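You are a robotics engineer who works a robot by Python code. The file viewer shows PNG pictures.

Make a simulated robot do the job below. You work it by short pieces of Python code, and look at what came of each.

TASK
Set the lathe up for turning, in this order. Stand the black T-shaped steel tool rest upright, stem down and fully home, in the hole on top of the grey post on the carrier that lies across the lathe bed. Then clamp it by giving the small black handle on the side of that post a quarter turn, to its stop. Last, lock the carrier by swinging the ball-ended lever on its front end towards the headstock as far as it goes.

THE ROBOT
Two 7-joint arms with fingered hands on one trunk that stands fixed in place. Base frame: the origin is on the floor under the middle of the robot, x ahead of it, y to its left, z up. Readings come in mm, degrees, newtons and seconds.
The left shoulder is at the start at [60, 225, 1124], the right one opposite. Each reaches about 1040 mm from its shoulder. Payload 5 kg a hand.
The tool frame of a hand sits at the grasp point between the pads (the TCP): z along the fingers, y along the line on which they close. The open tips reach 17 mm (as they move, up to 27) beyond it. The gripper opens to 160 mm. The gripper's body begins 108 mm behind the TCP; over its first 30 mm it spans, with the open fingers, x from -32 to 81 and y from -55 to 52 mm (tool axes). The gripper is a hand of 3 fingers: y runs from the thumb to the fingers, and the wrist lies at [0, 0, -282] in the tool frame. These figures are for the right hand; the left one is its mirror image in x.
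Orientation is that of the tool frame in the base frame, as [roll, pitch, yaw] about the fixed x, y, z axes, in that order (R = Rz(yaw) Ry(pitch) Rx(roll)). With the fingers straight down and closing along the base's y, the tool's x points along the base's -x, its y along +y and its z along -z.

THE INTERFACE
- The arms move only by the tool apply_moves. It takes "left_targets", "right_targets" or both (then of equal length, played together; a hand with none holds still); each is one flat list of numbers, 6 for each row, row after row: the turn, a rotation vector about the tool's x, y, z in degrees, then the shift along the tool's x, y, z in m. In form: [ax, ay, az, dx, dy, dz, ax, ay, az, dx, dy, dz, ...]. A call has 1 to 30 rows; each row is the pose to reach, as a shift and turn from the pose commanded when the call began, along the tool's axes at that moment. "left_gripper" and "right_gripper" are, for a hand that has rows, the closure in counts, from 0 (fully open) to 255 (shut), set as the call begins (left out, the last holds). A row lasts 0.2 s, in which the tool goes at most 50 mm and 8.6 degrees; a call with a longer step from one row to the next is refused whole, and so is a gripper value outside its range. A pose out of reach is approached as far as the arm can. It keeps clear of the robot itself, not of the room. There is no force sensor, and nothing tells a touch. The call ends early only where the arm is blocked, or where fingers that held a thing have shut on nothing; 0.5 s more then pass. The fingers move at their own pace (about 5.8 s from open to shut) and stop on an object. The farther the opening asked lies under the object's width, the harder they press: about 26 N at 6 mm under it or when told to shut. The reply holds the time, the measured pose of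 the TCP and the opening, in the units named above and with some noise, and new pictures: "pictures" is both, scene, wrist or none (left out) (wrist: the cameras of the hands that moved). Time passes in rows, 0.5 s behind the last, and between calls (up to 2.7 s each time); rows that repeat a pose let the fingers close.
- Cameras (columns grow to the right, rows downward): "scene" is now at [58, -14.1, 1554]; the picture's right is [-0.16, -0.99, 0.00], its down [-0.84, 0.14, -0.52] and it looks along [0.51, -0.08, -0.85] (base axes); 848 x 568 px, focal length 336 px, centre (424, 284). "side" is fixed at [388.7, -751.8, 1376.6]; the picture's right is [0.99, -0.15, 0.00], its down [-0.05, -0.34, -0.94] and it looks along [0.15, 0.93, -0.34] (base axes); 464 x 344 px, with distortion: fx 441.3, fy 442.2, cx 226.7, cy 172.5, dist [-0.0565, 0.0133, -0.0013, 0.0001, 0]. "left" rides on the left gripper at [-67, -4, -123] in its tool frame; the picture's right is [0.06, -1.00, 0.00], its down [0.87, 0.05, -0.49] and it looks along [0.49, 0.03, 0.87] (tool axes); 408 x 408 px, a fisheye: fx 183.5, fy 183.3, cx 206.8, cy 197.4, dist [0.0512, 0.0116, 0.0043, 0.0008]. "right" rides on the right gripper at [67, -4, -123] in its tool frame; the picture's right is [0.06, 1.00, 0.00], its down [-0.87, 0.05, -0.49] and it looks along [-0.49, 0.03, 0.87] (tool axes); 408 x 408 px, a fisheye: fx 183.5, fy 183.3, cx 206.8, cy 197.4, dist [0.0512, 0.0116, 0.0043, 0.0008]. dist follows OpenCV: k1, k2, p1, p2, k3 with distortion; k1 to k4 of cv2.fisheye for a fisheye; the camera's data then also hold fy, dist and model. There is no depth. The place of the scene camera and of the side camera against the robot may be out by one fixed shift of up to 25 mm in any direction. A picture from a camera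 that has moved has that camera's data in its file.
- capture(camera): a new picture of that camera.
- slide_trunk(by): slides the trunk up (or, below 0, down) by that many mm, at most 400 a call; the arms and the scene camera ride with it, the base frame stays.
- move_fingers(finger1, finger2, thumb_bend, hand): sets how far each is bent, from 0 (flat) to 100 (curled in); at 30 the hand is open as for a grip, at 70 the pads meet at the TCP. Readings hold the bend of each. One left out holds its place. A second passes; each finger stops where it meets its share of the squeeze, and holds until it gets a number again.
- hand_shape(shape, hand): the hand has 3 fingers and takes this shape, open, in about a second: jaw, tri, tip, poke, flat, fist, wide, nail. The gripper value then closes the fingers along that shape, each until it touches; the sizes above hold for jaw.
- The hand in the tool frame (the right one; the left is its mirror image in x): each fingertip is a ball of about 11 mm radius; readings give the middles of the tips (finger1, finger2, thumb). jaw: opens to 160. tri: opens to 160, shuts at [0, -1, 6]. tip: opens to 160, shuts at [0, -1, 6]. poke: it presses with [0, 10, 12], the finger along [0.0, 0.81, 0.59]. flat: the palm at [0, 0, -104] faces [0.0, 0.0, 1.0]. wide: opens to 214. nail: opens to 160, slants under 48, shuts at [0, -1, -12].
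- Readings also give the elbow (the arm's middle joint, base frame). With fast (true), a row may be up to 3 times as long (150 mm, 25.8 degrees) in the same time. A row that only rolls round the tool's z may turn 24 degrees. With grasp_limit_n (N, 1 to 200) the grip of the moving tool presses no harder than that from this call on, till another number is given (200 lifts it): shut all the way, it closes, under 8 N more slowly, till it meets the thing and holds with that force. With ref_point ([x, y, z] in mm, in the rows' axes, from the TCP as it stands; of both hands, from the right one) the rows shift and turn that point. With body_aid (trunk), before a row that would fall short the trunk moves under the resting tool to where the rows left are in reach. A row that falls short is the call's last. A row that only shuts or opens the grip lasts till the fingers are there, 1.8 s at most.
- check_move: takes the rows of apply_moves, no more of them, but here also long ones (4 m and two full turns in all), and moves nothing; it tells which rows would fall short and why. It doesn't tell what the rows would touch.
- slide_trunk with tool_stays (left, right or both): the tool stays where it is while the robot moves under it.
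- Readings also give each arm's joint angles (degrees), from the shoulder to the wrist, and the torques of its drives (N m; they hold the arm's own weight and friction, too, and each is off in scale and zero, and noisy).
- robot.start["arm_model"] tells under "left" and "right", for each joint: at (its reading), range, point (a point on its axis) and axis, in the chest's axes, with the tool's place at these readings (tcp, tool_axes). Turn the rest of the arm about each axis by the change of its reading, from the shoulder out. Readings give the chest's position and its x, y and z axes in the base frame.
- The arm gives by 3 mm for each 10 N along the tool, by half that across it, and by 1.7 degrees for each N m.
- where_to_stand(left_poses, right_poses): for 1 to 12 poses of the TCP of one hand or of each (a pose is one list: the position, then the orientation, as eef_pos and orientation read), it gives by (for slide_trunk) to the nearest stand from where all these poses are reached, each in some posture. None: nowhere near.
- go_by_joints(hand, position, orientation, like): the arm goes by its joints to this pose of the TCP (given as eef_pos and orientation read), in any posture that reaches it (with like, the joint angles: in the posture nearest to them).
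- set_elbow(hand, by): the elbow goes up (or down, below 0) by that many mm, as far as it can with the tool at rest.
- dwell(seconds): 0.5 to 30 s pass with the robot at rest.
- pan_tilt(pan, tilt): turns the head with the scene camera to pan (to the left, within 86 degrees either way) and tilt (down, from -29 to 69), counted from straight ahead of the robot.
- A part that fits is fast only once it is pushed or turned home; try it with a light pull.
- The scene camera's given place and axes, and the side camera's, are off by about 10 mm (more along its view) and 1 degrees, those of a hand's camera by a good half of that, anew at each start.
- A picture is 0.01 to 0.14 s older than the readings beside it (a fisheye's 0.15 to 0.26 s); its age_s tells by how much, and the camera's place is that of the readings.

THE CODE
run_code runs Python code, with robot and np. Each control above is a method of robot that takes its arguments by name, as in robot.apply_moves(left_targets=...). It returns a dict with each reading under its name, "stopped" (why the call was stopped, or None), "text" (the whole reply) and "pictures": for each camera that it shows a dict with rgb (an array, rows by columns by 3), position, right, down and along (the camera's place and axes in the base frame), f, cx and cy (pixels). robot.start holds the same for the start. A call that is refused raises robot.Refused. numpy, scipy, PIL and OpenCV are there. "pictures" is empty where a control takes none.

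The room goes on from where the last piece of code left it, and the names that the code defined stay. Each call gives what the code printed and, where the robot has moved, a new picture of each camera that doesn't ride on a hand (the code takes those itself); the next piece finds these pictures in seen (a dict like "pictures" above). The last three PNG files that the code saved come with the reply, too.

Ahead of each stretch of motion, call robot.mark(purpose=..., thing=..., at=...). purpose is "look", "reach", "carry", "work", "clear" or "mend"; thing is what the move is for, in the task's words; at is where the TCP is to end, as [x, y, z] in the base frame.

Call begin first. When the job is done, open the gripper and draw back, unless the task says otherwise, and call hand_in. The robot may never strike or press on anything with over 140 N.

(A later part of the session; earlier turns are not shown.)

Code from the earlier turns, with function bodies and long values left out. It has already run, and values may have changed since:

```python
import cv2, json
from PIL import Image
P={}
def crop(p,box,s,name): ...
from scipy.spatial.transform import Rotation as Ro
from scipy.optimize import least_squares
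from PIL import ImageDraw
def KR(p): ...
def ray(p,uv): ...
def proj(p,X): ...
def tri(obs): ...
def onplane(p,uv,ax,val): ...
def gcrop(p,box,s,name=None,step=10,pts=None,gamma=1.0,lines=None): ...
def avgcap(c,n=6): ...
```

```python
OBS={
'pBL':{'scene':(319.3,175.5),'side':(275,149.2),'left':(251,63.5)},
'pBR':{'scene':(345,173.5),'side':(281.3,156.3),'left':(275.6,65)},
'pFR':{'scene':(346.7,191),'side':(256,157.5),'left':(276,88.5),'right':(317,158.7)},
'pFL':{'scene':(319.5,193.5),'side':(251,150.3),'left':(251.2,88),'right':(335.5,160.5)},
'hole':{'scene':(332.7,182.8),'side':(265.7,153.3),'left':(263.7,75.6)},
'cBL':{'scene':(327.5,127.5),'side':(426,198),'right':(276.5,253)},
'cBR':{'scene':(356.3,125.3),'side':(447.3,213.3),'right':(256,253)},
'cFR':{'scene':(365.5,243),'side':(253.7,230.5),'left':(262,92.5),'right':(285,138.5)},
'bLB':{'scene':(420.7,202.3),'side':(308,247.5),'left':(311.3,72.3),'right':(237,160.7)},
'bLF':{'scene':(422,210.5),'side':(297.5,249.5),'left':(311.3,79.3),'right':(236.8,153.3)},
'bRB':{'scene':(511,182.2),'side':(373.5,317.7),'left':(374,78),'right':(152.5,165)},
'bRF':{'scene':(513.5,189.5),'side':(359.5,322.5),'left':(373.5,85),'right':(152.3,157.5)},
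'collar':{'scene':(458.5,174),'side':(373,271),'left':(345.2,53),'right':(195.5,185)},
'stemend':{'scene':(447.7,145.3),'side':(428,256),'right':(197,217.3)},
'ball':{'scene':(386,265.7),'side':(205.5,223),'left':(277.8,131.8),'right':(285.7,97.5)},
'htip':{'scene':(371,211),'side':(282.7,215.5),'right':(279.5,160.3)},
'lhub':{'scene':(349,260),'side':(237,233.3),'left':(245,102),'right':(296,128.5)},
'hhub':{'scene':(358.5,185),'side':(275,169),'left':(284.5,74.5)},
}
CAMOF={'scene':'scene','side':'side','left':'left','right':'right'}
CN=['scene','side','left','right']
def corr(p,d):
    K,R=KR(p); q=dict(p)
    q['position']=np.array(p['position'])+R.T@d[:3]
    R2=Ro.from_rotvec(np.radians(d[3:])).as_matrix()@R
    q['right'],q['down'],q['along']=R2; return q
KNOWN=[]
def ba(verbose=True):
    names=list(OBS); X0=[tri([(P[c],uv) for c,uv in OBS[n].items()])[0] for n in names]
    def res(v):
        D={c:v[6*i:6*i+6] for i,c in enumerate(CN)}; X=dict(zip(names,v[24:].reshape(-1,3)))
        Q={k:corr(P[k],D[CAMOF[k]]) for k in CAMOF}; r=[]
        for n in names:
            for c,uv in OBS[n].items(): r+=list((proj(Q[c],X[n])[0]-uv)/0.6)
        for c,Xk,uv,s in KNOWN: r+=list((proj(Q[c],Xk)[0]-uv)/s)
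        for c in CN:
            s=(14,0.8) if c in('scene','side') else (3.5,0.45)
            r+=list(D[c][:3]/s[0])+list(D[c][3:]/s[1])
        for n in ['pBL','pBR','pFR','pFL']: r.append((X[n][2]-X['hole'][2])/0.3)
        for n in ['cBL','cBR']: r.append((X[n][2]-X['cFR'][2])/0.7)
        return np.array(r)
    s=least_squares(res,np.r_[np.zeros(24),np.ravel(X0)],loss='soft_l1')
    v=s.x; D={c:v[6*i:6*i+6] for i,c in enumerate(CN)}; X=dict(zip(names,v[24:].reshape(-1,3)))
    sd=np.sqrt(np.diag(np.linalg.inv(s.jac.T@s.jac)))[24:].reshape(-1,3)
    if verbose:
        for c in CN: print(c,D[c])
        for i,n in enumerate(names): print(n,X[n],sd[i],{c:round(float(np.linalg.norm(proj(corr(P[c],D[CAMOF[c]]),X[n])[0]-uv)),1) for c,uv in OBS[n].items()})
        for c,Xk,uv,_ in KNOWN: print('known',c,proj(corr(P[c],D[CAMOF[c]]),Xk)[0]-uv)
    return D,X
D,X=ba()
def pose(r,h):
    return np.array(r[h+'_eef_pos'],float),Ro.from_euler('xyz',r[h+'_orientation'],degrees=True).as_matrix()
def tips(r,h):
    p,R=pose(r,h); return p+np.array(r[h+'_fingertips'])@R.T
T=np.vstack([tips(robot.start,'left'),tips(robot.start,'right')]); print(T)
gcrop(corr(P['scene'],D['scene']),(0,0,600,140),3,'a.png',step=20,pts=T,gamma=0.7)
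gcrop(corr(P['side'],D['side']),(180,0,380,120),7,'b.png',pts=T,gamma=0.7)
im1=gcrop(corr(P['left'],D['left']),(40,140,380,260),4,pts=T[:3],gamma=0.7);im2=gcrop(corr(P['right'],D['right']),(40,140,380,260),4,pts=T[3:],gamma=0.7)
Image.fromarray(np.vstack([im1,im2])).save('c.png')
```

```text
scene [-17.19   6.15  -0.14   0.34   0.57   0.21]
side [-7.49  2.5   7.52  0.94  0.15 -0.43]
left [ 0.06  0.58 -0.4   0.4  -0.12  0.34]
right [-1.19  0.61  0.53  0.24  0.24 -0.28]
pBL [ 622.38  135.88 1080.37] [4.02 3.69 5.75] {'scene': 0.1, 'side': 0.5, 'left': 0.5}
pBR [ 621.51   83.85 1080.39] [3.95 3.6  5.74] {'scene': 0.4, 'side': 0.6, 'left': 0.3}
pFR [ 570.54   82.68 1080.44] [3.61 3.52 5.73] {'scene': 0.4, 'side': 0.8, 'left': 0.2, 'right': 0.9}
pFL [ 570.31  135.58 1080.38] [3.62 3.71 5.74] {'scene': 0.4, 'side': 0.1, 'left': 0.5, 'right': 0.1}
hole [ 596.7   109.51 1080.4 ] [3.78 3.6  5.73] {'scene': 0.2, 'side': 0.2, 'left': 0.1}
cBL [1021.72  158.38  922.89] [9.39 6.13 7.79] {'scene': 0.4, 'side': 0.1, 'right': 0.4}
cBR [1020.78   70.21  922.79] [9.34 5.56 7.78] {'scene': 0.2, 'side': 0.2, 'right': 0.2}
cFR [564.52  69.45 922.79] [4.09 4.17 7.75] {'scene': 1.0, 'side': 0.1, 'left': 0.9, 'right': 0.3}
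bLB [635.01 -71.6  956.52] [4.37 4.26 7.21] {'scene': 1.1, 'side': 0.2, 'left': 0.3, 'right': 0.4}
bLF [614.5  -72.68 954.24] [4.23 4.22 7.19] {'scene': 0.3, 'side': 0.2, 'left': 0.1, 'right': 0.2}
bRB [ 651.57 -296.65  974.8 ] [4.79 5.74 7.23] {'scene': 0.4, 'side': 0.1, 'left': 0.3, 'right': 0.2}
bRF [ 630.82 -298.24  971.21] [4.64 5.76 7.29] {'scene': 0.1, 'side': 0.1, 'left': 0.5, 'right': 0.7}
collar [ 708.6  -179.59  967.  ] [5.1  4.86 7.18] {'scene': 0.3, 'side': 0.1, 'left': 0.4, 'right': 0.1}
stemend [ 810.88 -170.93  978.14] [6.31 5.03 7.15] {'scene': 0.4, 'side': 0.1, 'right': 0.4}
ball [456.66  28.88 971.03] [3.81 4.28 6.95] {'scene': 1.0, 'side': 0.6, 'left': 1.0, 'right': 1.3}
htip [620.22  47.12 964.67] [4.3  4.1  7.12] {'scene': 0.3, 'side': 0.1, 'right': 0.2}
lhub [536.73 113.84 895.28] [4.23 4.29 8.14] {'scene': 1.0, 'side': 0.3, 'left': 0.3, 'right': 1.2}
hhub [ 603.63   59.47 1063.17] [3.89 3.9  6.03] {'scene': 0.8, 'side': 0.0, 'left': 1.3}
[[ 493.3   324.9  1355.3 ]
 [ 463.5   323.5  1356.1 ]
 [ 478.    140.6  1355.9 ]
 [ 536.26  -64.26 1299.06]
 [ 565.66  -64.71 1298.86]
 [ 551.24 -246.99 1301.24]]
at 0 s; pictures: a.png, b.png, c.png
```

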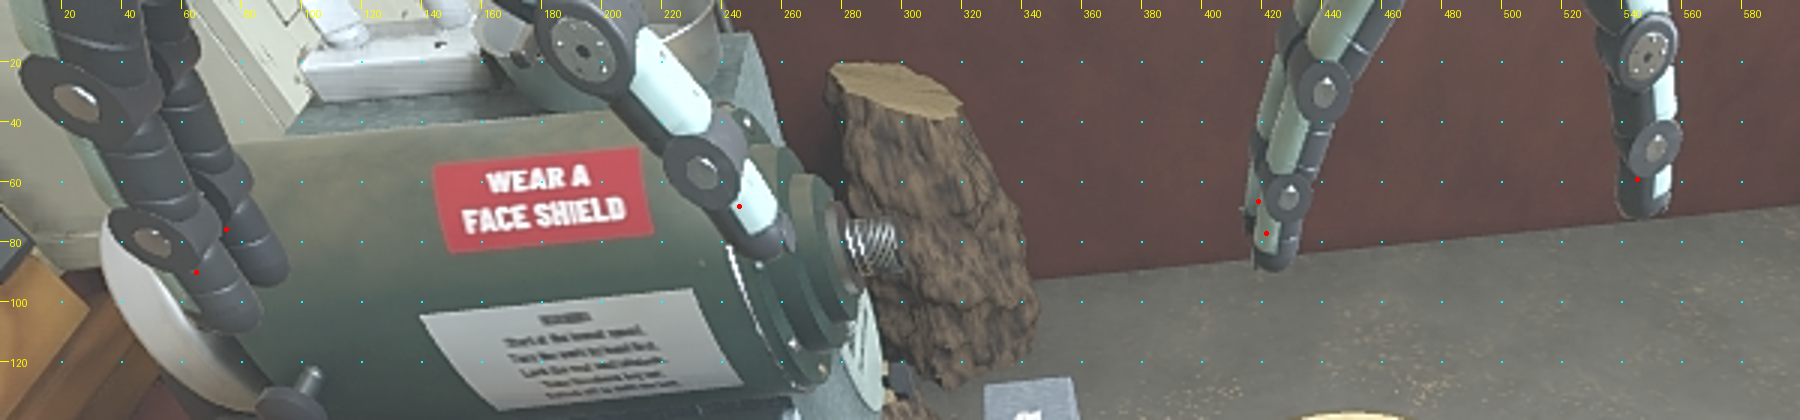

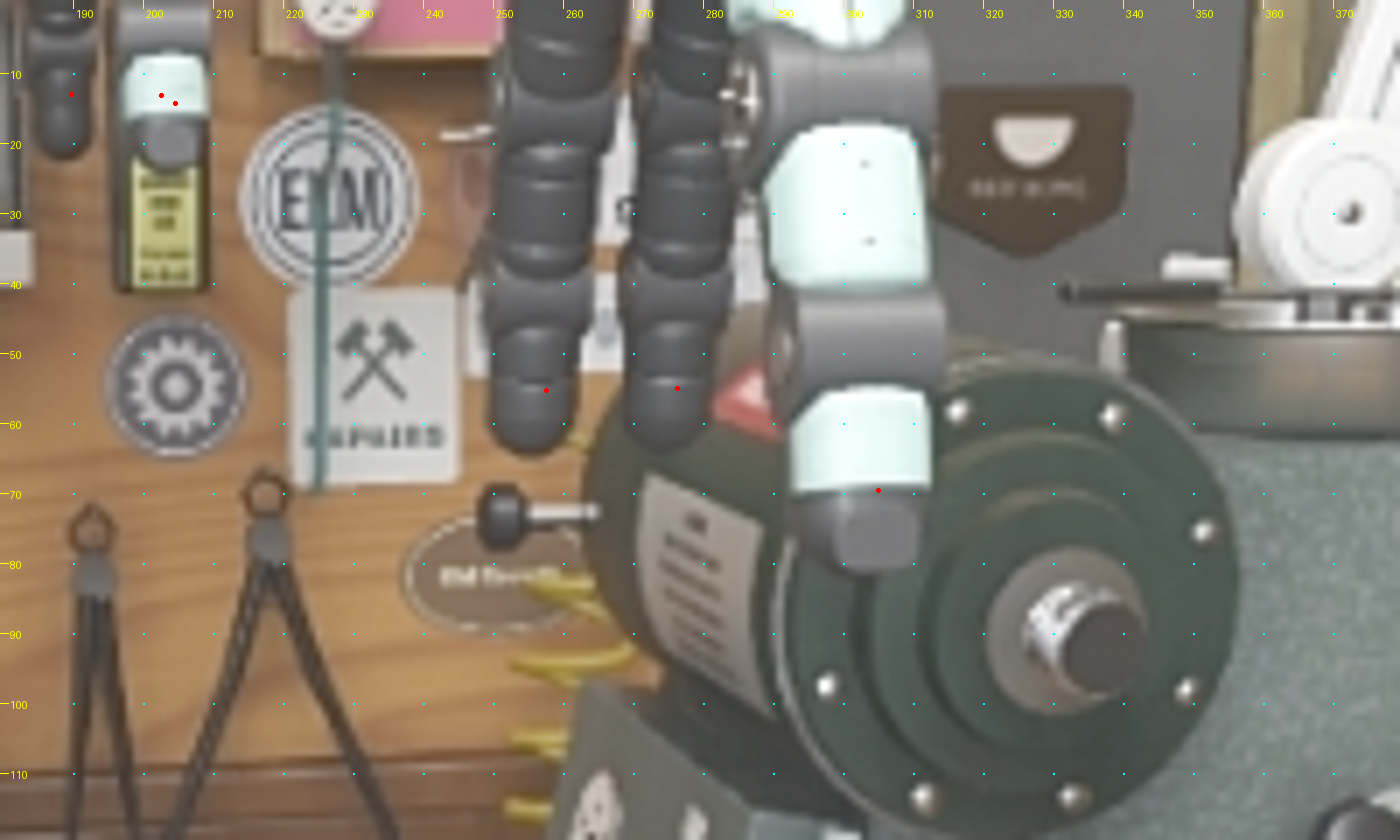

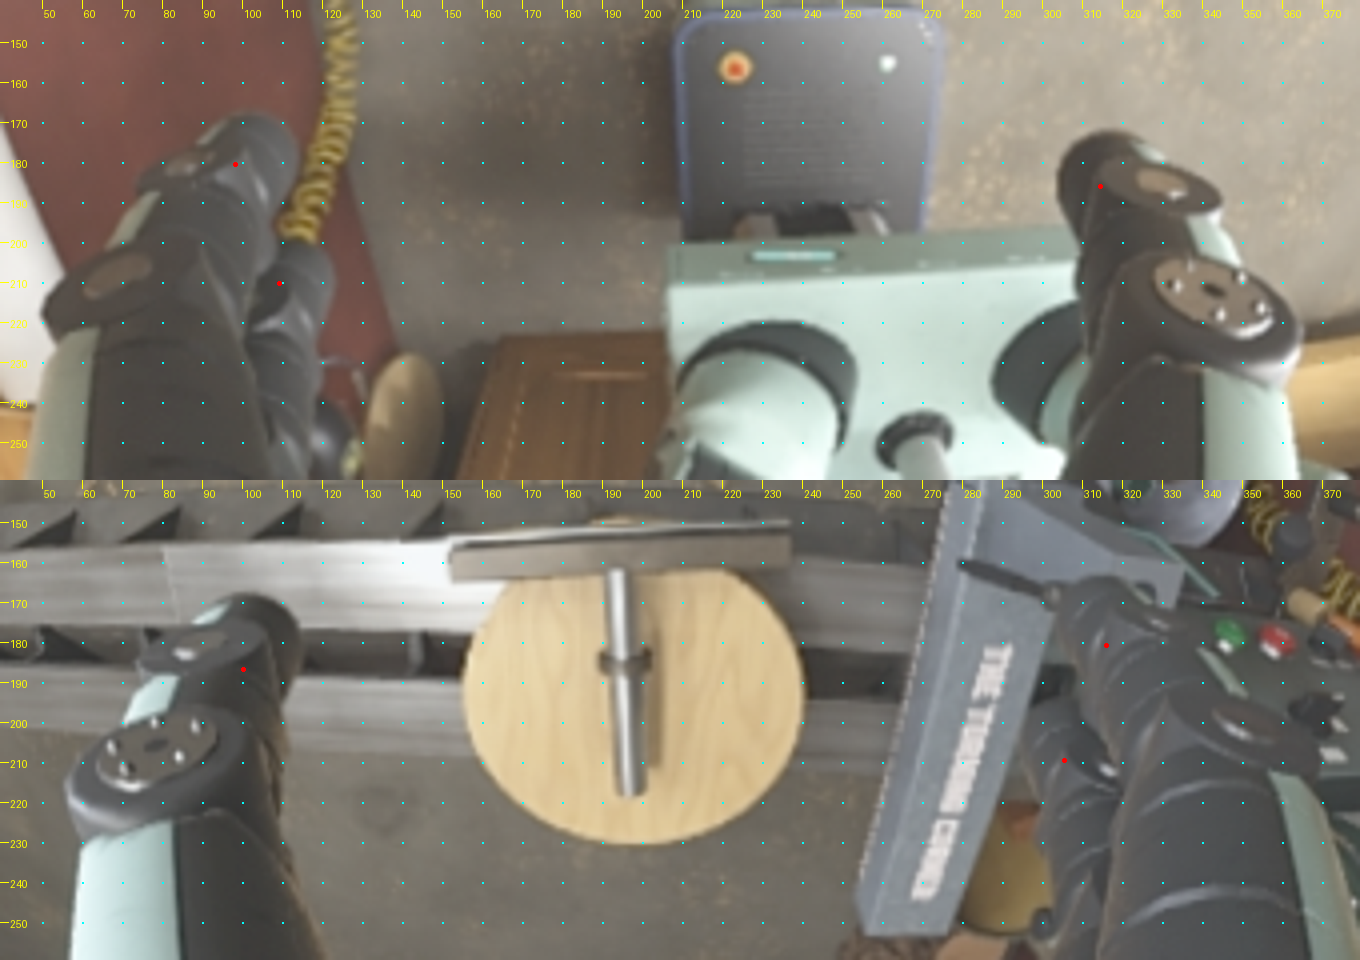

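```python
AM=robot.start['arm_model']
CH=np.array(robot.start['chest position'],float)
def fk(h,q,full=False):
    m=AM[h]; R=np.eye(3); t=np.zeros(3); pts=[]; axs=[]
    for i in range(7):
        a=np.array(m['axis'][i]); a=a/np.linalg.norm(a); p=np.array(m['point'][i])
        pts.append(R@p+t+CH); axs.append(R@a)
        Ri=Ro.from_rotvec(a*np.radians(q[i]-m['at'][i])).as_matrix()
        t=R@(p-Ri@p)+t; R=R@Ri
    tp=R@np.array(m['tcp'])+t+CH; TR=R@np.array(m['tool_axes']).T
    return (tp,TR,np.array(pts),np.array(axs)) if full else (tp,TR)
def jac(h,q):
    tp,TR,pts,axs=fk(h,q,True); return np.vstack([np.cross(axs,(tp-pts)/1000).T,axs.T])
def ik(h,p,R,q0,it=40):
    q=np.array(q0,float); rg=np.array(AM[h]['range'])
    for _ in range(it):
        tp,TR=fk(h,q); e=np.r_[(p-tp)/1000,Ro.from_matrix(R@TR.T).as_rotvec()]
        if np.linalg.norm(e)<1e-4: break
        J=jac(h,q); dq=J.T@np.linalg.solve(J@J.T+1e-4*np.eye(6),e); q=np.clip(q+np.clip(np.degrees(dq),-10,10),rg[:,0],rg[:,1])
    return q,np.linalg.norm(e)
def unit(v): v=np.array(v,float); return v/np.linalg.norm(v)
def Rzx(z,x):
    z=unit(z); x=np.array(x,float); x=unit(x-z*(x@z)); return np.array([x,np.cross(z,x),z]).T
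def rot(ax,deg): return Ro.from_rotvec(unit(ax)*np.radians(deg)).as_matrix()
def eul(R): return list(Ro.from_matrix(R).as_euler('xyz',degrees=True))
CMD={h:pose(robot.start,h) for h in['left','right']}
def rows(h,poses):
    p0,R0=CMD[h]; out=[]
    for p,R in poses: out+=list(np.degrees(Ro.from_matrix(R0.T@R).as_rotvec()))+list(R0.T@(np.array(p)-p0)/1000)
    return [float(v) for v in out]
Rg=Rzx([0.05,0.004,-1],[-1,-0.08,0]); pg=np.array([674,-182.5,968.])
Ri=Rzx([1,0,0],[0,0,1])
for z in (1120,1250):
    print(robot.where_to_stand(right_poses=[[597,110,z]+eul(Ri)])['text'])
q,e=ik('right',pg,Rg,robot.start['right_joint angles']); print(q,e); qg=q
for sg in (1,-1):
    q=qg.copy(); print('sign',sg)
    for s in np.linspace(0,1,21):
        R=rot([0,1,0],-90*s)@Rzx([0,0,-1],[-1,0,0])@rot([0,0,1],sg*180*s)
        p=(1-s)*np.array([674,-182,1100])+s*np.array([597,110,1250])
        q,e=ik('right',p,R,q)
        if round(s*20)%4==0: print(round(s,2),q,round(e,4),fk('right',q,True)[2][3])
# headstock things
Q={c:corr(P[c],D[c]) for c in CN}
print('spindle',tri([(Q['scene'],(298,82)),(Q['side'],(337,93))]))
print('knob',tri([(Q['scene'],(234,255)),(Q['side'],(231,175.5))]))
print('yellowT',tri([(Q['scene'],(177,280)),(Q['side'],(195,151))]))
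print('brass',tri([(Q['scene'],(300,189)),(Q['side'],(321,195.5))]))
for uv in [(156,193),(240.5,193),(198,230.5),(166,165),(220,162)]: print(onplane(Q['right'],uv,2,949))
for uv in [(402.5,170),(501,172),(451,136.5),(430,200.5)]: print(onplane(Q['scene'],uv,2,949))
for uv in [(378,239),(432,329.5),(322.5,261),(376,320)]: print(onplane(Q['side'],uv,2,949))
```

```text
solution.py:74: UserWarning: Gimbal lock detected. Setting third angle to zero since it is not possible to uniquely determine all angles.
by: 0.0
by: 0.0
[  5.61  43.13  21.27  83.77 -60.05  73.51 -84.06] 3.7825462344614044e-07
sign 1
0.0 [ -2.26  38.99  17.13  68.71 -59.91  97.31 -96.56] 0.0 [ 340.31 -302.76 1403.17]
0.2 [-10.46  26.64  13.69  90.08 -55.8   69.44 -36.11] 0.0 [ 267.99 -297.23 1461.92]
0.4 [-26.28  19.66   4.48 105.66 -67.69  50.3   29.9 ] 0.0 [ 211.93 -276.19 1494.2 ]
0.6 [-41.91  19.05  -2.45 116.38 -99.09  48.46 103.75] 0.0 [ 185.38 -246.59 1506.9 ]
0.8 [ -47.48   24.49    1.24  121.8  -129.26   67.21  161.58] 0.0 [ 195.24 -204.36 1503.59]
1.0 [ -22.93   41.22   39.61  121.62 -164.    115.25  172.  ] 0.1551 [ 314.28 -195.18 1435.59]
sign -1
0.0 [ -2.26  38.99  17.13  68.71 -59.91  97.31 -96.56] 0.0 [ 340.31 -302.76 1403.17]
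0.2 [  -2.15   28.     25.63   90.09  -63.02   73.   -105.28] 0.0 [ 278.13 -317.36 1450.4 ]
0.4 [  -7.63   21.59   27.98  105.66  -78.71   58.1  -110.95] 0.0 [ 235.1  -309.24 1477.49]
0.6 [ -18.99   20.63   25.07  116.38 -106.83   58.95 -115.07] 0.0 [ 219.01 -281.57 1490.41]
0.8 [ -33.5    25.51   18.07  121.8  -133.32   74.82 -131.79] 0.0 [ 224.82 -227.32 1492.22]
1.0 [ -50.5    34.49    4.78  121.32 -151.89   93.5  -159.61] 0.0 [ 221.87 -140.95 1483.89]
spindle (array([ 759.59,  147.48, 1194.1 ]), [0.0, 0.0])
knob (array([564.5 , 366.21, 934.7 ]), [0.1, 0.1])
yellowT (array([474.42, 438.16, 987.69]), [0.6, 0.6])
brass (array([774.43, 232.16, 917.34]), [0.2, 0.2])
[ 750.63 -299.95  949.  ]
[736.52 -45.54 949.  ]
[ 888.13 -167.96  949.  ]
[ 659.75 -264.76  949.  ]
[ 643.82 -115.56  949.  ]
[767.79 -43.28 949.  ]
[ 719.64 -296.13  949.  ]
[ 884.43 -195.54  949.  ]
[648.02 -97.12 949.  ]
[782.7  -53.76 949.  ]
[ 738.18 -306.35  949.  ]
[ 649.52 -109.28  949.  ]
[ 670.17 -272.94  949.  ]
at 0 s; pictures: scene, side
```

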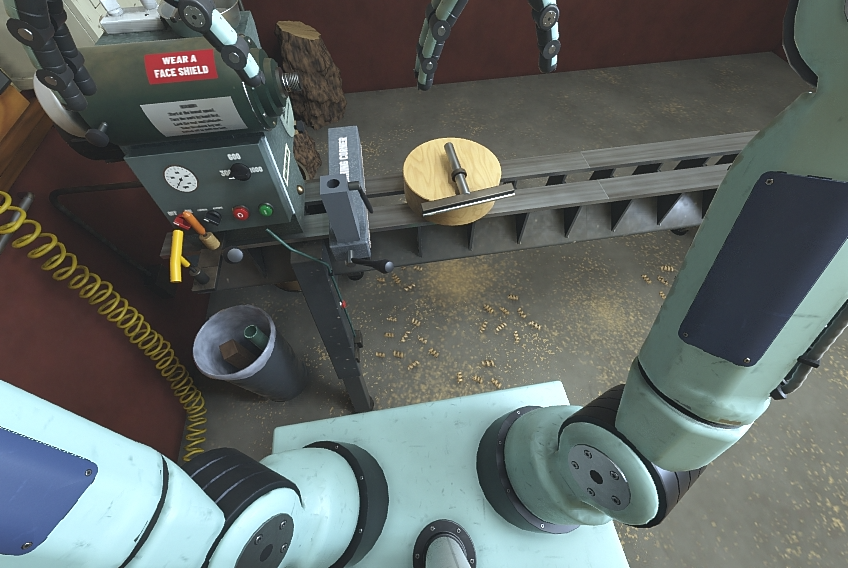

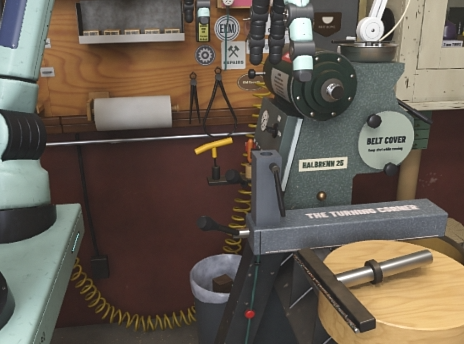

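```python
import warnings; warnings.filterwarnings('ignore')
R0d=Rzx([0,0,-1],[-1,0,0])
def carry_path(sg,yaw=0,zt=1240,n=10):
    out=[]
    for s in np.linspace(0,1,n+1)[1:]:
        R=rot([0,0,1],yaw*s)@rot([0,1,0],-90*s)@R0d@rot([0,0,1],sg*180*s)
        out.append(((1-s)*np.array([674,-182,1100])+s*np.array([597,110,zt]),R))
    return out
for sg in (1,-1):
  for yaw in (-4,0,10):
    ps=[(pg,Rg),(np.array([674,-182,1100.]),R0d)]+carry_path(sg,yaw)
    ps.append((np.array([597,110,1120.]),ps[-1][1]))
    lp=[(CMD['left'][0]+np.array([0,130,0]),CMD['left'][1])]*len(ps)
    print(sg,yaw,robot.check_move(right_targets=rows('right',ps))['text'])
    print('   left away:',robot.check_move(right_targets=rows('right',ps),left_targets=rows('left',lp))['text'])
```

```text
1 -4 right hand would fall short: row 12, 13 (row 12: the arm would meet the other arm; short by 16.0 mm and 165.0 degrees; another posture of the arm reaches the last pose; with body_aid the robot looks for a place from which the rows are in reach)
right fingertips at the last pose, as now bent (base frame): [[597.0, 19.0, 1134.0], [597.0, 19.0, 1104.0], [607.0, 201.0, 1119.0]]
   left away: right hand would fall short: row 12, 13 (row 12: the arm would meet the other arm; short by 12.0 mm and 126.0 degrees; another posture of the arm reaches the last pose; with body_aid the robot looks for a place from which the rows are in reach)
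left fingertips at the last pose, as now bent (base frame): [[493.0, 453.0, 1355.0], [463.0, 453.0, 1355.0], [478.0, 270.0, 1356.0]]
right fingertips at the last pose, as now bent (base frame): [[597.0, 19.0, 1134.0], [597.0, 19.0, 1104.0], [607.0, 201.0, 1119.0]]
1 0 right hand would fall short: row 12, 13 (row 12: joint 5, 7 at its end (1 is at the shoulder); short by 15.0 mm and 12.0 degrees; another posture of the arm reaches the last pose; with body_aid the robot looks for a place from which the rows are in reach)
right fingertips at the last pose, as now bent (base frame): [[603.0, 20.0, 1134.0], [603.0, 20.0, 1104.0], [601.0, 202.0, 1119.0]]
   left away: right hand would fall short: row 12, 13 (row 12: joint 5, 7 at its end (1 is at the shoulder); short by 15.0 mm and 12.0 degrees; another posture of the arm reaches the last pose; with body_aid the robot looks for a place from which the rows are in reach)
left fingertips at the last pose, as now bent (base frame): [[493.0, 453.0, 1355.0], [463.0, 453.0, 1355.0], [478.0, 270.0, 1356.0]]
right fingertips at the last pose, as now bent (base frame): [[603.0, 20.0, 1134.0], [603.0, 20.0, 1104.0], [601.0, 202.0, 1119.0]]
1 10 every row is in reach
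right fingertips at the last pose, as now bent (base frame): [[619.0, 22.0, 1134.0], [619.0, 22.0, 1104.0], [585.0, 201.0, 1119.0]]
   left away: every row is in reach
left fingertips at the last pose, as now bent (base frame): [[493.0, 453.0, 1355.0], [463.0, 453.0, 1355.0], [478.0, 270.0, 1356.0]]
right fingertips at the last pose, as now bent (base frame): [[619.0, 22.0, 1134.0], [619.0, 22.0, 1104.0], [585.0, 201.0, 1119.0]]
-1 -4 every row is in reach
right fingertips at the last pose, as now bent (base frame): [[597.0, 19.0, 1134.0], [597.0, 19.0, 1104.0], [607.0, 201.0, 1119.0]]
   left away: every row is in reach
left fingertips at the last pose, as now bent (base frame): [[493.0, 453.0, 1355.0], [463.0, 453.0, 1355.0], [478.0, 270.0, 1356.0]]
right fingertips at the last pose, as now bent (base frame): [[597.0, 19.0, 1134.0], [597.0, 19.0, 1104.0], [607.0, 201.0, 1119.0]]
-1 0 right hand would fall short: row 12 (row 12: the arm would meet the other arm; short by 25.0 mm and 264.0 degrees; another posture of the arm reaches the last pose; with body_aid the robot looks for a place from which the rows are in reach)
right fingertips at the last pose, as now bent (base frame): [[603.0, 20.0, 1134.0], [603.0, 20.0, 1104.0], [601.0, 202.0, 1119.0]]
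   left away: right hand would fall short: row 12 (row 12: the arm would meet the other arm; short by 26.0 mm and 267.0 degrees; another posture of the arm reaches the last pose; with body_aid the robot looks for a place from which the rows are in reach)
left fingertips at the last pose, as now bent (base frame): [[493.0, 453.0, 1355.0], [463.0, 453.0, 1355.0], [478.0, 270.0, 1356.0]]
right fingertips at the last pose, as now bent (base frame): [[603.0, 20.0, 1134.0], [603.0, 20.0, 1104.0], [601.0, 202.0, 1119.0]]
-1 10 right hand would fall short: row 12 (row 12: the arm would meet the other arm; short by 25.0 mm and 260.0 degrees; another posture of the arm reaches the last pose; with body_aid the robot looks for a place from which the rows are in reach)
right fingertips at the last pose, as now bent (base frame): [[619.0, 22.0, 1134.0], [619.0, 22.0, 1104.0], [585.0, 201.0, 1119.0]]
   left away: every row is in reach
left fingertips at the last pose, as now bent (base frame): [[493.0, 453.0, 1355.0], [463.0, 453.0, 1355.0], [478.0, 270.0, 1356.0]]
right fingertips at the last pose, as now bent (base frame): [[619.0, 22.0, 1134.0], [619.0, 22.0, 1104.0], [585.0, 201.0, 1119.0]]
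at 0 s; pictures: scene, side
```

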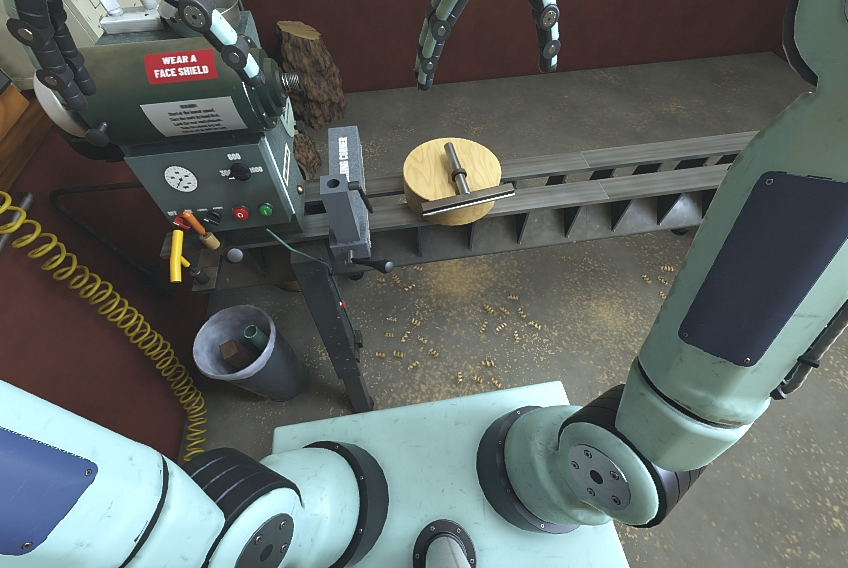

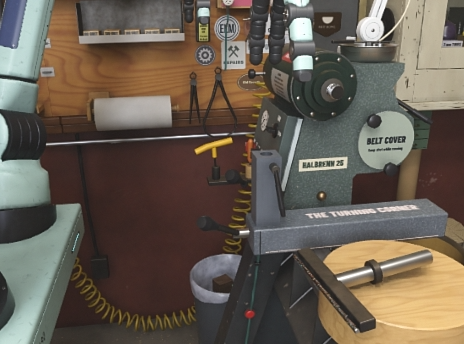

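```python
def ik_nolim(h,p,R,q0,fix=None,it=60):
    q=np.array(q0,float)
    for _ in range(it):
        tp,TR=fk(h,q); e=np.r_[(p-tp)/1000,Ro.from_matrix(R@TR.T).as_rotvec()]
        if np.linalg.norm(e)<1e-4: break
        J=jac(h,q)
        if fix is not None: J[:,fix]=0
        q=q+np.clip(np.degrees(J.T@np.linalg.solve(J@J.T+1e-5*np.eye(6),e)),-10,10)
    return q,np.linalg.norm(e)
def family(h,p,R,q0,n=8,st=20):
    q0,_=ik_nolim(h,p,R,q0); out=[q0]
    for sg in(1,-1):
        q=q0.copy(); prev=None
        for i in range(n*4):
            v=np.linalg.svd(jac(h,q))[2][-1]
            if prev is None: v=v*np.sign(v[0])*sg
            elif v@prev<0: v=-v
            prev=v; q,_=ik_nolim(h,p,R,q+v*st/4)
            if i%4==3: out.append(q) if sg==1 else out.insert(0,q)
    return out
for yaw in (0,15):
  for z in (1240,1120):
    print('yaw',yaw,'z',z)
    for q in family('right',np.array([597,110,z]),rot([0,0,1],yaw)@Ri,[-50,34,5,121,-152,93,-160],n=7,st=25)[5:]:
        print(q.round(0),fk('right',q,True)[2][3].round(0))
```

```text
yaw 0 z 1240
[ -76.   39.  -27.  122. -141.   75. -142.] [ 143.  -75. 1490.]
[ -63.   36.  -11.  122. -147.   85. -150.] [ 185. -108. 1489.]
[ -50.   36.    5.  122. -153.   95. -159.] [ 226. -136. 1481.]
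[ -38.   37.   20.  122. -160.  104. -168.] [ 266. -161. 1465.]
[ -26.   41.   35.  122. -169.  113. -178.] [ 307. -184. 1440.]
[ -17.   46.   47.  122. -179.  124. -190.] [ 346. -202. 1408.]
[ -11.   53.   57.  122. -191.  134. -204.] [ 381. -215. 1368.]
[  -6.   60.   65.  122. -204.  143. -219.] [ 409. -222. 1326.]
[  -3.   67.   72.  122. -219.  153. -234.] [ 431. -224. 1282.]
[  -1.   73.   77.  122. -233.  162. -250.] [ 446. -221. 1240.]
yaw 0 z 1120
[ -73.   54.  -26.  125. -147.   83. -126.] [ 175.   11. 1431.]
[ -62.   51.  -13.  125. -154.   94. -137.] [ 225.  -28. 1435.]
[ -50.   50.    1.  125. -162.  105. -148.] [ 272.  -64. 1427.]
[ -39.   51.   14.  125. -172.  116. -159.] [ 315.  -97. 1409.]
[ -29.   54.   25.  125. -182.  126. -172.] [ 353. -127. 1383.]
[ -20.   58.   36.  125. -194.  136. -186.] [ 386. -152. 1349.]
[ -13.   63.   44.  125. -207.  145. -201.] [ 413. -173. 1311.]
[  -8.   68.   51.  125. -221.  154. -216.] [ 434. -189. 1271.]
[  -4.   74.   57.  125. -236.  163. -232.] [ 448. -201. 1231.]
[  -1.   79.   62.  125. -251.  172. -248.] [ 456. -208. 1194.]
yaw 15 z 1240
[ -70.   31.  -27.  130. -164.   70. -129.] [ 157. -131. 1504.]
[ -56.   29.  -11.  130. -166.   76. -139.] [ 192. -165. 1501.]
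[ -42.   29.    7.  130. -167.   82. -148.] [ 226. -195. 1490.]
[ -27.   31.   23.  130. -170.   88. -157.] [ 261. -223. 1474.]
[ -14.   35.   40.  130. -174.   95. -168.] [ 300. -251. 1447.]
[  -3.   42.   54.  130. -180.  103. -180.] [ 343. -276. 1407.]
[   4.   51.   66.  130. -188.  111. -195.] [ 385. -295. 1352.]
[   9.   62.   75.  130. -197.  119. -210.] [ 420. -302. 1287.]
[  11.   73.   83.  130. -207.  126. -227.] [ 446. -296. 1215.]
[  12.   86.   91.  130. -218.  131. -243.] [ 459. -276. 1139.]
yaw 15 z 1120
[ -70.   50.  -31.  133. -174.   85. -114.] [ 191.  -18. 1445.]
[ -58.   46.  -17.  133. -177.   92. -127.] [ 238.  -66. 1449.]
[ -44.   45.   -2.  133. -182.   99. -140.] [ 282. -111. 1441.]
[ -31.   46.   13.  133. -187.  106. -152.] [ 324. -153. 1420.]
[ -19.   49.   27.  133. -193.  112. -165.] [ 363. -193. 1388.]
[  -7.   55.   40.  133. -201.  119. -179.] [ 399. -230. 1342.]
[   2.   63.   52.  133. -210.  124. -195.] [ 429. -262. 1282.]
[   9.   73.   62.  133. -219.  128. -211.] [ 450. -284. 1206.]
[  15.   86.   71.  133. -228.  129. -227.] [ 457. -293. 1116.]
[  19.  101.   79.  133. -235.  127. -243.] [ 444. -281. 1016.]
at 0 s; pictures: none, as the robot has not moved
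```

```python
wrap=lambda a:(np.array(a)+180)%360-180
def flip(h,q):
    p,R=fk(h,q)
    best=None
    for a in range(-180,180,60):
      for b in range(-180,180,90):
        f=lambda w:Ro.from_matrix(R@fk(h,np.r_[q[:4],w[0],-q[5],w[1]])[1].T).as_rotvec()
        s=least_squares(f,[a,b])
        if s.cost<1e-5: return np.r_[q[:4],wrap(s.x[0]),-q[5],wrap(s.x[1])]
for yaw in (0,):
  for z in (1240,1120):
    print('yaw',yaw,'z',z)
    for q in family('right',np.array([597,110,z]),rot([0,0,1],yaw)@Ri,[-50,34,5,121,-152,93,-160],n=7,st=25)[6:]:
        print(flip('right',q).round(0),fk('right',q,True)[2][3].round(0))
print('grasp',qg,flip('right',qg))
```

```text
yaw 0 z 1240
[-63.  36. -11. 122.  83. -85.  79.] [ 185. -108. 1489.]
[-50.  36.   5. 122.  84. -95.  78.] [ 226. -136. 1481.]
[ -38.   37.   20.  122.   85. -104.   77.] [ 266. -161. 1465.]
[ -26.   41.   35.  122.   86. -113.   76.] [ 307. -184. 1440.]
[ -17.   46.   47.  122.   87. -124.   76.] [ 346. -202. 1408.]
[ -11.   53.   57.  122.   88. -134.   75.] [ 381. -215. 1368.]
[  -6.   60.   65.  122.   89. -143.   75.] [ 409. -222. 1326.]
[  -3.   67.   72.  122.   90. -153.   74.] [ 431. -224. 1282.]
[  -1.   73.   77.  122.   91. -162.   74.] [ 446. -221. 1240.]
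yaw 0 z 1120
[-62.  51. -13. 125.  82. -94. 100.] [ 225.  -28. 1435.]
[ -50.   50.    1.  125.   84. -105.   99.] [ 272.  -64. 1427.]
[ -39.   51.   14.  125.   85. -116.   97.] [ 315.  -97. 1409.]
[ -29.   54.   25.  125.   86. -126.   97.] [ 353. -127. 1383.]
[ -20.   58.   36.  125.   87. -136.   96.] [ 386. -152. 1349.]
[ -13.   63.   44.  125.   89. -145.   95.] [ 413. -173. 1311.]
[  -8.   68.   51.  125.   90. -154.   95.] [ 434. -189. 1271.]
[  -4.   74.   57.  125.   91. -163.   95.] [ 448. -201. 1231.]
[  -1.   79.   62.  125.   94. -172.   97.] [ 456. -208. 1194.]
grasp [  5.61  43.13  21.27  83.77 -60.05  73.51 -84.06] [  5.61  43.13  21.27  83.77 160.91 -73.51 136.91]
at 0 s; pictures: none, as the robot has not moved
```

```python
from scipy.spatial.transform import Slerp
def lerp(a,b,s):
    return (1-s)*np.array(a[0],float)+s*np.array(b[0],float), a[1]@Ro.from_rotvec(s*Ro.from_matrix(a[1].T@b[1]).as_rotvec()).as_matrix()
def sim(h,q,poses,n=8,show=True):
    for k,b in enumerate(poses):
        a=fk(h,q)
        for s in np.linspace(0,1,n+1)[1:]: q,e=ik(h,*lerp(a,b,s),q)
        if show: print(k,np.round(b[0]),q.round(0),round(e,3),'elbow',fk(h,q,True)[2][3].round(0))
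    return q
hub=np.array([603,62,1063.]); hd=unit([-16.6,15,98.5])
def Rxz(x,z):
    x=unit(x); z=np.array(z,float); z=unit(z-x*(x@z)); return np.array([x,np.cross(z,x),z]).T
Rh=Rxz(hd,[np.cos(np.radians(72)),np.sin(np.radians(72)),0]); ph=hub-70*hd
seq=[(np.array([597,110,1120.]),Ri),(np.array([530,100,1120.]),Ri),(ph-70*Rh[:,2],Rh),(ph,Rh)]+[(hub+rot([0,1,0],a)@(ph-hub),rot([0,1,0],a)@Rh) for a in (30,60,90)]
print('plus');sim('right',np.array([-63,36,-11,122,-147,85,-150.]),seq)
print('minus');sim('right',np.array([-38,37,20,122,85,-104,77.]),seq)
for zl in (1060,1120):
  qa,_=ik('right',np.array([660,-182,zl]),Rg,qg)
  for pe in ([597,110,1240],[597,20,1240]):
    qb,_=ik('right',np.array(pe),Ri,[-30,40,30,122,86,-110,76]); print(qa.round(0),qb.round(0))
    for s in np.linspace(0,1,11):
        p,R=fk('right',qa+(qb-qa)*s); print(round(s,1),p.round(0),'z',R[:,2],'stem tip',(p-140*R[:,0]).round(0),'bar',(p+45*R[:,0]+113*R[:,1]).round(0),(p+45*R[:,0]-113*R[:,1]).round(0))
```

```text
plus
0 [ 597.  110. 1120.] [ -61.   51.  -12.  125. -155.   95. -137.] 0.0 elbow [ 227.  -29. 1435.]
1 [ 530.  100. 1120.] [ -67.   49.  -10.  133. -151.  101. -137.] 0.0 elbow [ 192.  -24. 1448.]
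2 [ 592.  -14. 1001.] [  -7.  118. -147.  147. -164.  160.  -33.] 1.118 elbow [ 429. -147.  982.]
3 [615.  52. 995.] [ -30.  118. -122.  142. -164.  161.  -46.] 1.233 elbow [ 392.  -24. 1016.]
4 [579.  52. 998.] [  -4.  118. -147.  147. -164.  161.    2.] 1.118 elbow [ 430. -168.  975.]
5 [ 550.   52. 1019.] [   6.  118. -147.  147. -164.  164.   38.] 1.123 elbow [ 425. -229.  953.]
6 [ 535.   52. 1051.] [  11.  118. -147.  139. -164.  164.   70.] 1.152 elbow [ 418. -257.  942.]
minus
0 [ 597.  110. 1120.] [ -40.   51.   13.  125.   85. -115.   98.] 0.0 elbow [ 312.  -95. 1411.]
1 [ 530.  100. 1120.] [ -47.   49.   12.  133.   97. -121.  108.] 0.0 elbow [ 276.  -74. 1429.]
2 [ 592.  -14. 1001.] [ -14.   51.  -31.  118.  -46. -103.  124.] 0.0 elbow [ 386. -246. 1361.]
3 [615.  52. 995.] [-19.  54. -28. 115. -41. -98. 123.] 0.0 elbow [ 393. -205. 1351.]
4 [579.  52. 998.] [-23.  48. -30. 118. -54. -87. 152.] 0.0 elbow [ 364. -209. 1389.]
5 [ 550.   52. 1019.] [  3.  39.   5. 116. -89. -58. 172.] 0.209 elbow [ 342. -335. 1390.]
6 [ 535.   52. 1051.] [-10.  39. -11. 110. -90. -77. 172.] 1.0 elbow [ 337. -283. 1411.]
[  3.  37.  22.  81. -59.  85. -91.] [ -30.   39.   30.  122.   86. -110.   77.]
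0.0 [ 660. -182. 1060.] z [ 0.05  0.   -1.  ] stem tip [ 799. -171. 1067.] bar [ 606.  -73. 1058.] [ 624. -298. 1058.]
0.1 [ 676.  -69. 1063.] z [ 0.17  0.24 -0.95] stem tip [ 814.  -78. 1086.] bar [ 635.   44. 1084.] [ 629. -175. 1027.]
0.2 [ 682.   39. 1085.] z [ 0.28  0.47 -0.84] stem tip [ 814.   -1. 1107.] bar [ 658.  146. 1137.] [ 620.  -43. 1020.]
0.3 [ 681.  127. 1122.] z [ 0.37  0.64 -0.68] stem tip [ 803.   57. 1123.] bar [ 680.  216. 1205.] [ 605.   83. 1038.]
0.4 [ 680.  189. 1163.] z [ 0.48  0.72 -0.5 ] stem tip [ 782.   99. 1129.] bar [ 703.  246. 1267.] [ 592.  190. 1079.]
0.5 [ 681.  222. 1198.] z [ 0.6   0.72 -0.34] stem tip [ 755.  127. 1126.] bar [ 724.  239. 1310.] [ 589.  267. 1131.]
0.6 [ 681.  229. 1220.] z [ 0.73  0.65 -0.22] stem tip [ 724.  145. 1117.] bar [ 736.  203. 1326.] [ 598.  309. 1181.]
0.7 [ 675.  213. 1230.] z [ 0.85  0.51 -0.15] stem tip [ 691.  151. 1106.] bar [ 729.  150. 1319.] [ 611.  317. 1221.]
0.8 [ 660.  183. 1232.] z [ 0.94  0.34 -0.11] stem tip [ 658.  146. 1097.] bar [ 701.   93. 1303.] [ 621.  297. 1248.]
0.9 [ 634.  146. 1233.] z [ 0.99  0.16 -0.06] stem tip [ 627.  131. 1094.] bar [ 654.   39. 1288.] [ 618.  261. 1267.]
1.0 [ 597.  110. 1240.] z [ 1. -0.  0.] stem tip [ 597.  110. 1100.] bar [ 597.   -3. 1285.] [ 597.  223. 1285.]
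[  3.  37.  22.  81. -59.  85. -91.] [ -21.   30.   30.  133.   78. -104.   78.]
0.0 [ 660. -182. 1060.] z [ 0.05  0.   -1.  ] stem tip [ 799. -171. 1067.] bar [ 606.  -73. 1058.] [ 624. -298. 1058.]
0.1 [ 671.  -83. 1062.] z [ 0.17  0.22 -0.96] stem tip [ 809.  -94. 1083.] bar [ 631.   31. 1081.] [ 622. -189. 1028.]
0.2 [ 674.   11. 1080.] z [ 0.27  0.43 -0.86] stem tip [ 806.  -30. 1101.] bar [ 653.  121. 1129.] [ 609.  -72. 1018.]
0.3 [ 672.   88. 1111.] z [ 0.37  0.6  -0.71] stem tip [ 792.   16. 1113.] bar [ 674.  181. 1190.] [ 592.   42. 1032.]
0.4 [ 670.  142. 1148.] z [ 0.47  0.69 -0.55] stem tip [ 770.   48. 1117.] bar [ 697.  204. 1248.] [ 580.  139. 1066.]
0.5 [ 670.  168. 1180.] z [ 0.6  0.7 -0.4] stem tip [ 742.   68. 1113.] bar [ 717.  191. 1290.] [ 577.  209. 1114.]
0.6 [ 670.  169. 1204.] z [ 0.72  0.63 -0.28] stem tip [ 711.   78. 1105.] bar [ 728.  149. 1309.] [ 586.  246. 1162.]
0.7 [ 666.  147. 1217.] z [ 0.84  0.5  -0.19] stem tip [ 679.   79. 1096.] bar [ 722.   89. 1308.] [ 601.  250. 1204.]
0.8 [ 653.  110. 1224.] z [ 0.93  0.34 -0.13] stem tip [ 649.   68. 1090.] bar [ 696.   23. 1297.] [ 614.  225. 1236.]
0.9 [ 630.   65. 1229.] z [ 0.98  0.16 -0.08] stem tip [ 622.   48. 1091.] bar [ 652.  -40. 1287.] [ 614.  181. 1261.]
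1.0 [ 597.   20. 1240.] z [ 1. -0.  0.] stem tip [ 597.   20. 1100.] bar [ 597.  -93. 1285.] [ 597.  133. 1285.]
[ -0.  35.  21.  74. -60.  94. -97.] [ -30.   39.   30.  122.   86. -110.   77.]
0.0 [ 660. -182. 1120.] z [ 0.05  0.   -1.  ] stem tip [ 799. -171. 1127.] bar [ 606.  -73. 1118.] [ 624. -298. 1118.]
0.1 [ 680.  -72. 1115.] z [ 0.18  0.23 -0.96] stem tip [ 818.  -78. 1139.] bar [ 636.   40. 1133.] [ 636. -180. 1081.]
0.2 [ 687.   36. 1129.] z [ 0.28  0.45 -0.85] stem tip [ 820.    2. 1155.] bar [ 658.  144. 1177.] [ 630.  -50. 1065.]
0.3 [ 686.  128. 1159.] z [ 0.37  0.63 -0.68] stem tip [ 810.   64. 1166.] bar [ 678.  220. 1239.] [ 614.   79. 1074.]
0.4 [ 683.  194. 1195.] z [ 0.47  0.73 -0.5 ] stem tip [ 790.  108. 1167.] bar [ 700.  255. 1299.] [ 598.  190. 1108.]
0.5 [ 682.  230. 1225.] z [ 0.59  0.74 -0.33] stem tip [ 762.  137. 1158.] bar [ 721.  250. 1339.] [ 591.  271. 1155.]
0.6 [ 682.  238. 1243.] z [ 0.72  0.67 -0.21] stem tip [ 730.  154. 1142.] bar [ 735.  215. 1350.] [ 598.  315. 1201.]
0.7 [ 677.  222. 1247.] z [ 0.84  0.53 -0.14] stem tip [ 695.  160. 1123.] bar [ 730.  160. 1337.] [ 611.  324. 1237.]
0.8 [ 662.  189. 1242.] z [ 0.93  0.35 -0.1 ] stem tip [ 661.  153. 1107.] bar [ 703.   99. 1313.] [ 621.  303. 1258.]
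0.9 [ 635.  149. 1237.] z [ 0.99  0.16 -0.06] stem tip [ 628.  135. 1098.] bar [ 656.   42. 1292.] [ 618.  264. 1271.]
1.0 [ 597.  110. 1240.] z [ 1. -0.  0.] stem tip [ 597.  110. 1100.] bar [ 597.   -3. 1285.] [ 597.  223. 1285.]
[ -0.  35.  21.  74. -60.  94. -97.] [ -21.   30.   30.  133.   78. -104.   78.]
0.0 [ 660. -182. 1120.] z [ 0.05  0.   -1.  ] stem tip [ 799. -171. 1127.] bar [ 606.  -73. 1118.] [ 624. -298. 1118.]
0.1 [ 675.  -87. 1113.] z [ 0.17  0.21 -0.96] stem tip [ 813.  -94. 1137.] bar [ 633.   26. 1130.] [ 629. -195. 1082.]
0.2 [ 680.    8. 1124.] z [ 0.27  0.42 -0.87] stem tip [ 813.  -28. 1148.] bar [ 654.  118. 1169.] [ 620.  -79. 1063.]
0.3 [ 677.   89. 1148.] z [ 0.37  0.59 -0.72] stem tip [ 800.   21. 1155.] bar [ 674.  184. 1224.] [ 602.   37. 1068.]
0.4 [ 674.  146. 1179.] z [ 0.47  0.69 -0.55] stem tip [ 778.   55. 1154.] bar [ 695.  212. 1278.] [ 587.  138. 1095.]
0.5 [ 673.  175. 1207.] z [ 0.58  0.71 -0.4 ] stem tip [ 750.   76. 1144.] bar [ 716.  202. 1317.] [ 581.  212. 1136.]
0.6 [ 673.  177. 1225.] z [ 0.71  0.65 -0.27] stem tip [ 718.   87. 1128.] bar [ 729.  160. 1332.] [ 588.  252. 1181.]
0.7 [ 668.  155. 1233.] z [ 0.83  0.52 -0.19] stem tip [ 684.   86. 1112.] bar [ 724.   99. 1325.] [ 602.  256. 1219.]
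0.8 [ 656.  116. 1233.] z [ 0.93  0.35 -0.13] stem tip [ 653.   74. 1100.] bar [ 699.   29. 1307.] [ 615.  230. 1246.]
0.9 [ 632.   68. 1233.] z [ 0.98  0.16 -0.08] stem tip [ 624.   51. 1095.] bar [ 653.  -37. 1290.] [ 615.  184. 1265.]
1.0 [ 597.   20. 1240.] z [ 1. -0.  0.] stem tip [ 597.   20. 1100.] bar [ 597.  -93. 1285.] [ 597.  133. 1285.]
at 0 s; pictures: none, as the robot has not moved
```

```python
def sim_nl(h,q,poses,n=6,show=None):
    for k,b in enumerate(poses):
        a=fk(h,q)
        for s in np.linspace(0,1,n+1)[1:]: q,e=ik_nolim(h,*lerp(a,b,s),q)
        if show is None or k in show: print(k,np.round(b[0]),q.round(0),round(e,3),'elbow',fk(h,q,True)[2][3].round(0))
    return q
for sg in (1,-1):
    print('left',sg)
    ps=[(pg,Rg),(np.array([674,-182,1100.]),R0d)]+carry_path(sg,-4); ps.append((np.array([597,110,1120.]),ps[-1][1]))
    sim_nl('left',np.array(robot.start['left_joint angles']),ps,show=[0,1,4,7,11,12])
for dz in (0,-100,-200,-300):
    CH=np.array(robot.start['chest position'],float)+[0,0,dz]
    print('right trunk',dz)
    ps=[(pg,Rg),(np.array([674,-182,1100.]),R0d)]+carry_path(-1,-4); ps.append((np.array([597,110,1120.]),ps[-1][1]))
    sim_nl('right',np.array(robot.start['right_joint angles']),ps,show=[0,1,4,7,11,12])
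CH=np.array(robot.start['chest position'],float)
```

```text
left 1
0 [ 674. -182.  968.] [-36.  73.  -2.  40. -44.  92. 107.] 0.0 elbow [ 380.   34. 1277.]
1 [ 674. -182. 1100.] [-42.  75.   1.  17. -54. 119.  88.] 0.203 elbow [ 356.   -1. 1279.]
4 [ 651.  -94. 1142.] [-36.  39.   7.  82. -62.  68.  75.] 0.0 elbow [ 285.  166. 1453.]
7 [ 628.   -7. 1184.] [ -40.   20.   -0.  117. -101.   47.   69.] 0.0 elbow [ 191.  245. 1505.]
11 [ 597.  110. 1240.] [ -42.   11.  -16.  146. -178.   78.   42.] 0.0 elbow [ 153.  292. 1511.]
12 [ 597.  110. 1120.] [ -38.   34.  -20.  150. -198.  107.   48.] 0.0 elbow [ 271.  195. 1467.]
left -1
0 [ 674. -182.  968.] [-36.  73.  -2.  40. -44.  92. 107.] 0.0 elbow [ 380.   34. 1277.]
1 [ 674. -182. 1100.] [-42.  75.   1.  17. -54. 119.  88.] 0.203 elbow [ 356.   -1. 1279.]
4 [ 651.  -94. 1142.] [-45.  39.  -8.  82. -50.  63. 179.] 0.0 elbow [ 262.  139. 1463.]
7 [ 628.   -7. 1184.] [-73.  25. -41. 117. -86.  30. 286.] 0.0 elbow [ 140.  179. 1517.]
11 [ 597.  110. 1240.] [ -61.   13.  -37.  146. -179.   76.  408.] 0.0 elbow [ 140.  265. 1518.]
12 [ 597.  110. 1120.] [ -52.   39.  -37.  150. -196.  103.  420.] 0.0 elbow [ 248.  133. 1469.]
right trunk 0
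0 [ 674. -182.  968.] [ -1.  42.  11.  84. -51.  70. -88.] 0.0 elbow [ 356. -308. 1385.]
1 [ 674. -182. 1100.] [ -7.  38.   9.  69. -54.  95. -99.] 0.0 elbow [ 336. -289. 1411.]
4 [ 651.  -94. 1142.] [ -11.   23.   19.   99.  -65.   61. -109.] 0.0 elbow [ 247. -301. 1473.]
7 [ 628.   -7. 1184.] [ -27.   21.   16.  116. -105.   58. -112.] 0.0 elbow [ 214. -263. 1495.]
11 [ 597.  110. 1240.] [ -59.   38.   -4.  119. -146.   93. -157.] 0.0 elbow [ 205. -106. 1482.]
12 [ 597.  110. 1120.] [ -58.   52.   -6.  122. -153.  101. -144.] 0.0 elbow [ 244.  -34. 1428.]
right trunk -100
0 [ 674. -182.  968.] [ -4.  37.  11.  76. -53.  85. -96.] 0.0 elbow [ 331. -301. 1313.]
1 [ 674. -182. 1100.] [ -12.   39.    6.   52.  -62.  116. -113.] 0.0 elbow [ 334. -265. 1317.]
4 [ 651.  -94. 1142.] [ -14.   21.   19.   86.  -63.   77. -123.] 0.0 elbow [ 231. -294. 1383.]
7 [ 628.   -7. 1184.] [ -27.   17.   21.  105.  -94.   65. -133.] 0.0 elbow [ 188. -278. 1403.]
11 [ 597.  110. 1240.] [ -53.   29.    6.  112. -142.   91. -173.] 0.0 elbow [ 194. -163. 1400.]
12 [ 597.  110. 1120.] [ -53.   40.    3.  120. -151.   99. -159.] 0.0 elbow [ 231. -108. 1370.]
right trunk -200
0 [ 674. -182.  968.] [  -8.   36.   11.   63.  -58.  103. -107.] 0.0 elbow [ 321. -287. 1226.]
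1 [ 674. -182. 1100.] [ -20.   61.  -22.    7.  -97.  165. -159.] 0.149 elbow [ 411. -177. 1117.]
4 [ 651.  -94. 1142.] [   8.   47.   91.   67. -138.  139. -147.] 0.0 elbow [ 356. -322. 1180.]
7 [ 628.   -7. 1184.] [   6.   43.   90.   90. -142.  122. -168.] 0.0 elbow [ 336. -315. 1204.]
11 [ 597.  110. 1240.] [ -20.   35.   56.  101. -160.  113. -208.] 0.0 elbow [ 283. -224. 1260.]
12 [ 597.  110. 1120.] [ -20.   41.   49.  114. -169.  120. -197.] 0.0 elbow [ 313. -206. 1237.]
right trunk -300
0 [ 674. -182.  968.] [ -15.   40.    6.   40.  -71.  130. -128.] 0.0 elbow [ 337. -249. 1116.]
1 [ 674. -182. 1100.] [ -29.   58.  -18.    8.  -97.  163. -160.] 0.411 elbow [ 381. -131. 1050.]
4 [ 651.  -94. 1142.] [ -34.   33.    1.   33.  -74.  122. -164.] 0.0 elbow [ 269. -197. 1168.]
7 [ 628.   -7. 1184.] [ -43.   19.    9.   69.  -83.   86. -171.] 0.0 elbow [ 180. -238. 1209.]
11 [ 597.  110. 1240.] [ -60.   23.    3.   87. -124.   81. -201.] 0.0 elbow [ 156. -187. 1214.]
12 [ 597.  110. 1120.] [ -59.   25.    1.  104. -133.   84. -182.] 0.0 elbow [ 166. -180. 1211.]
at 0 s; pictures: none, as the robot has not moved
```

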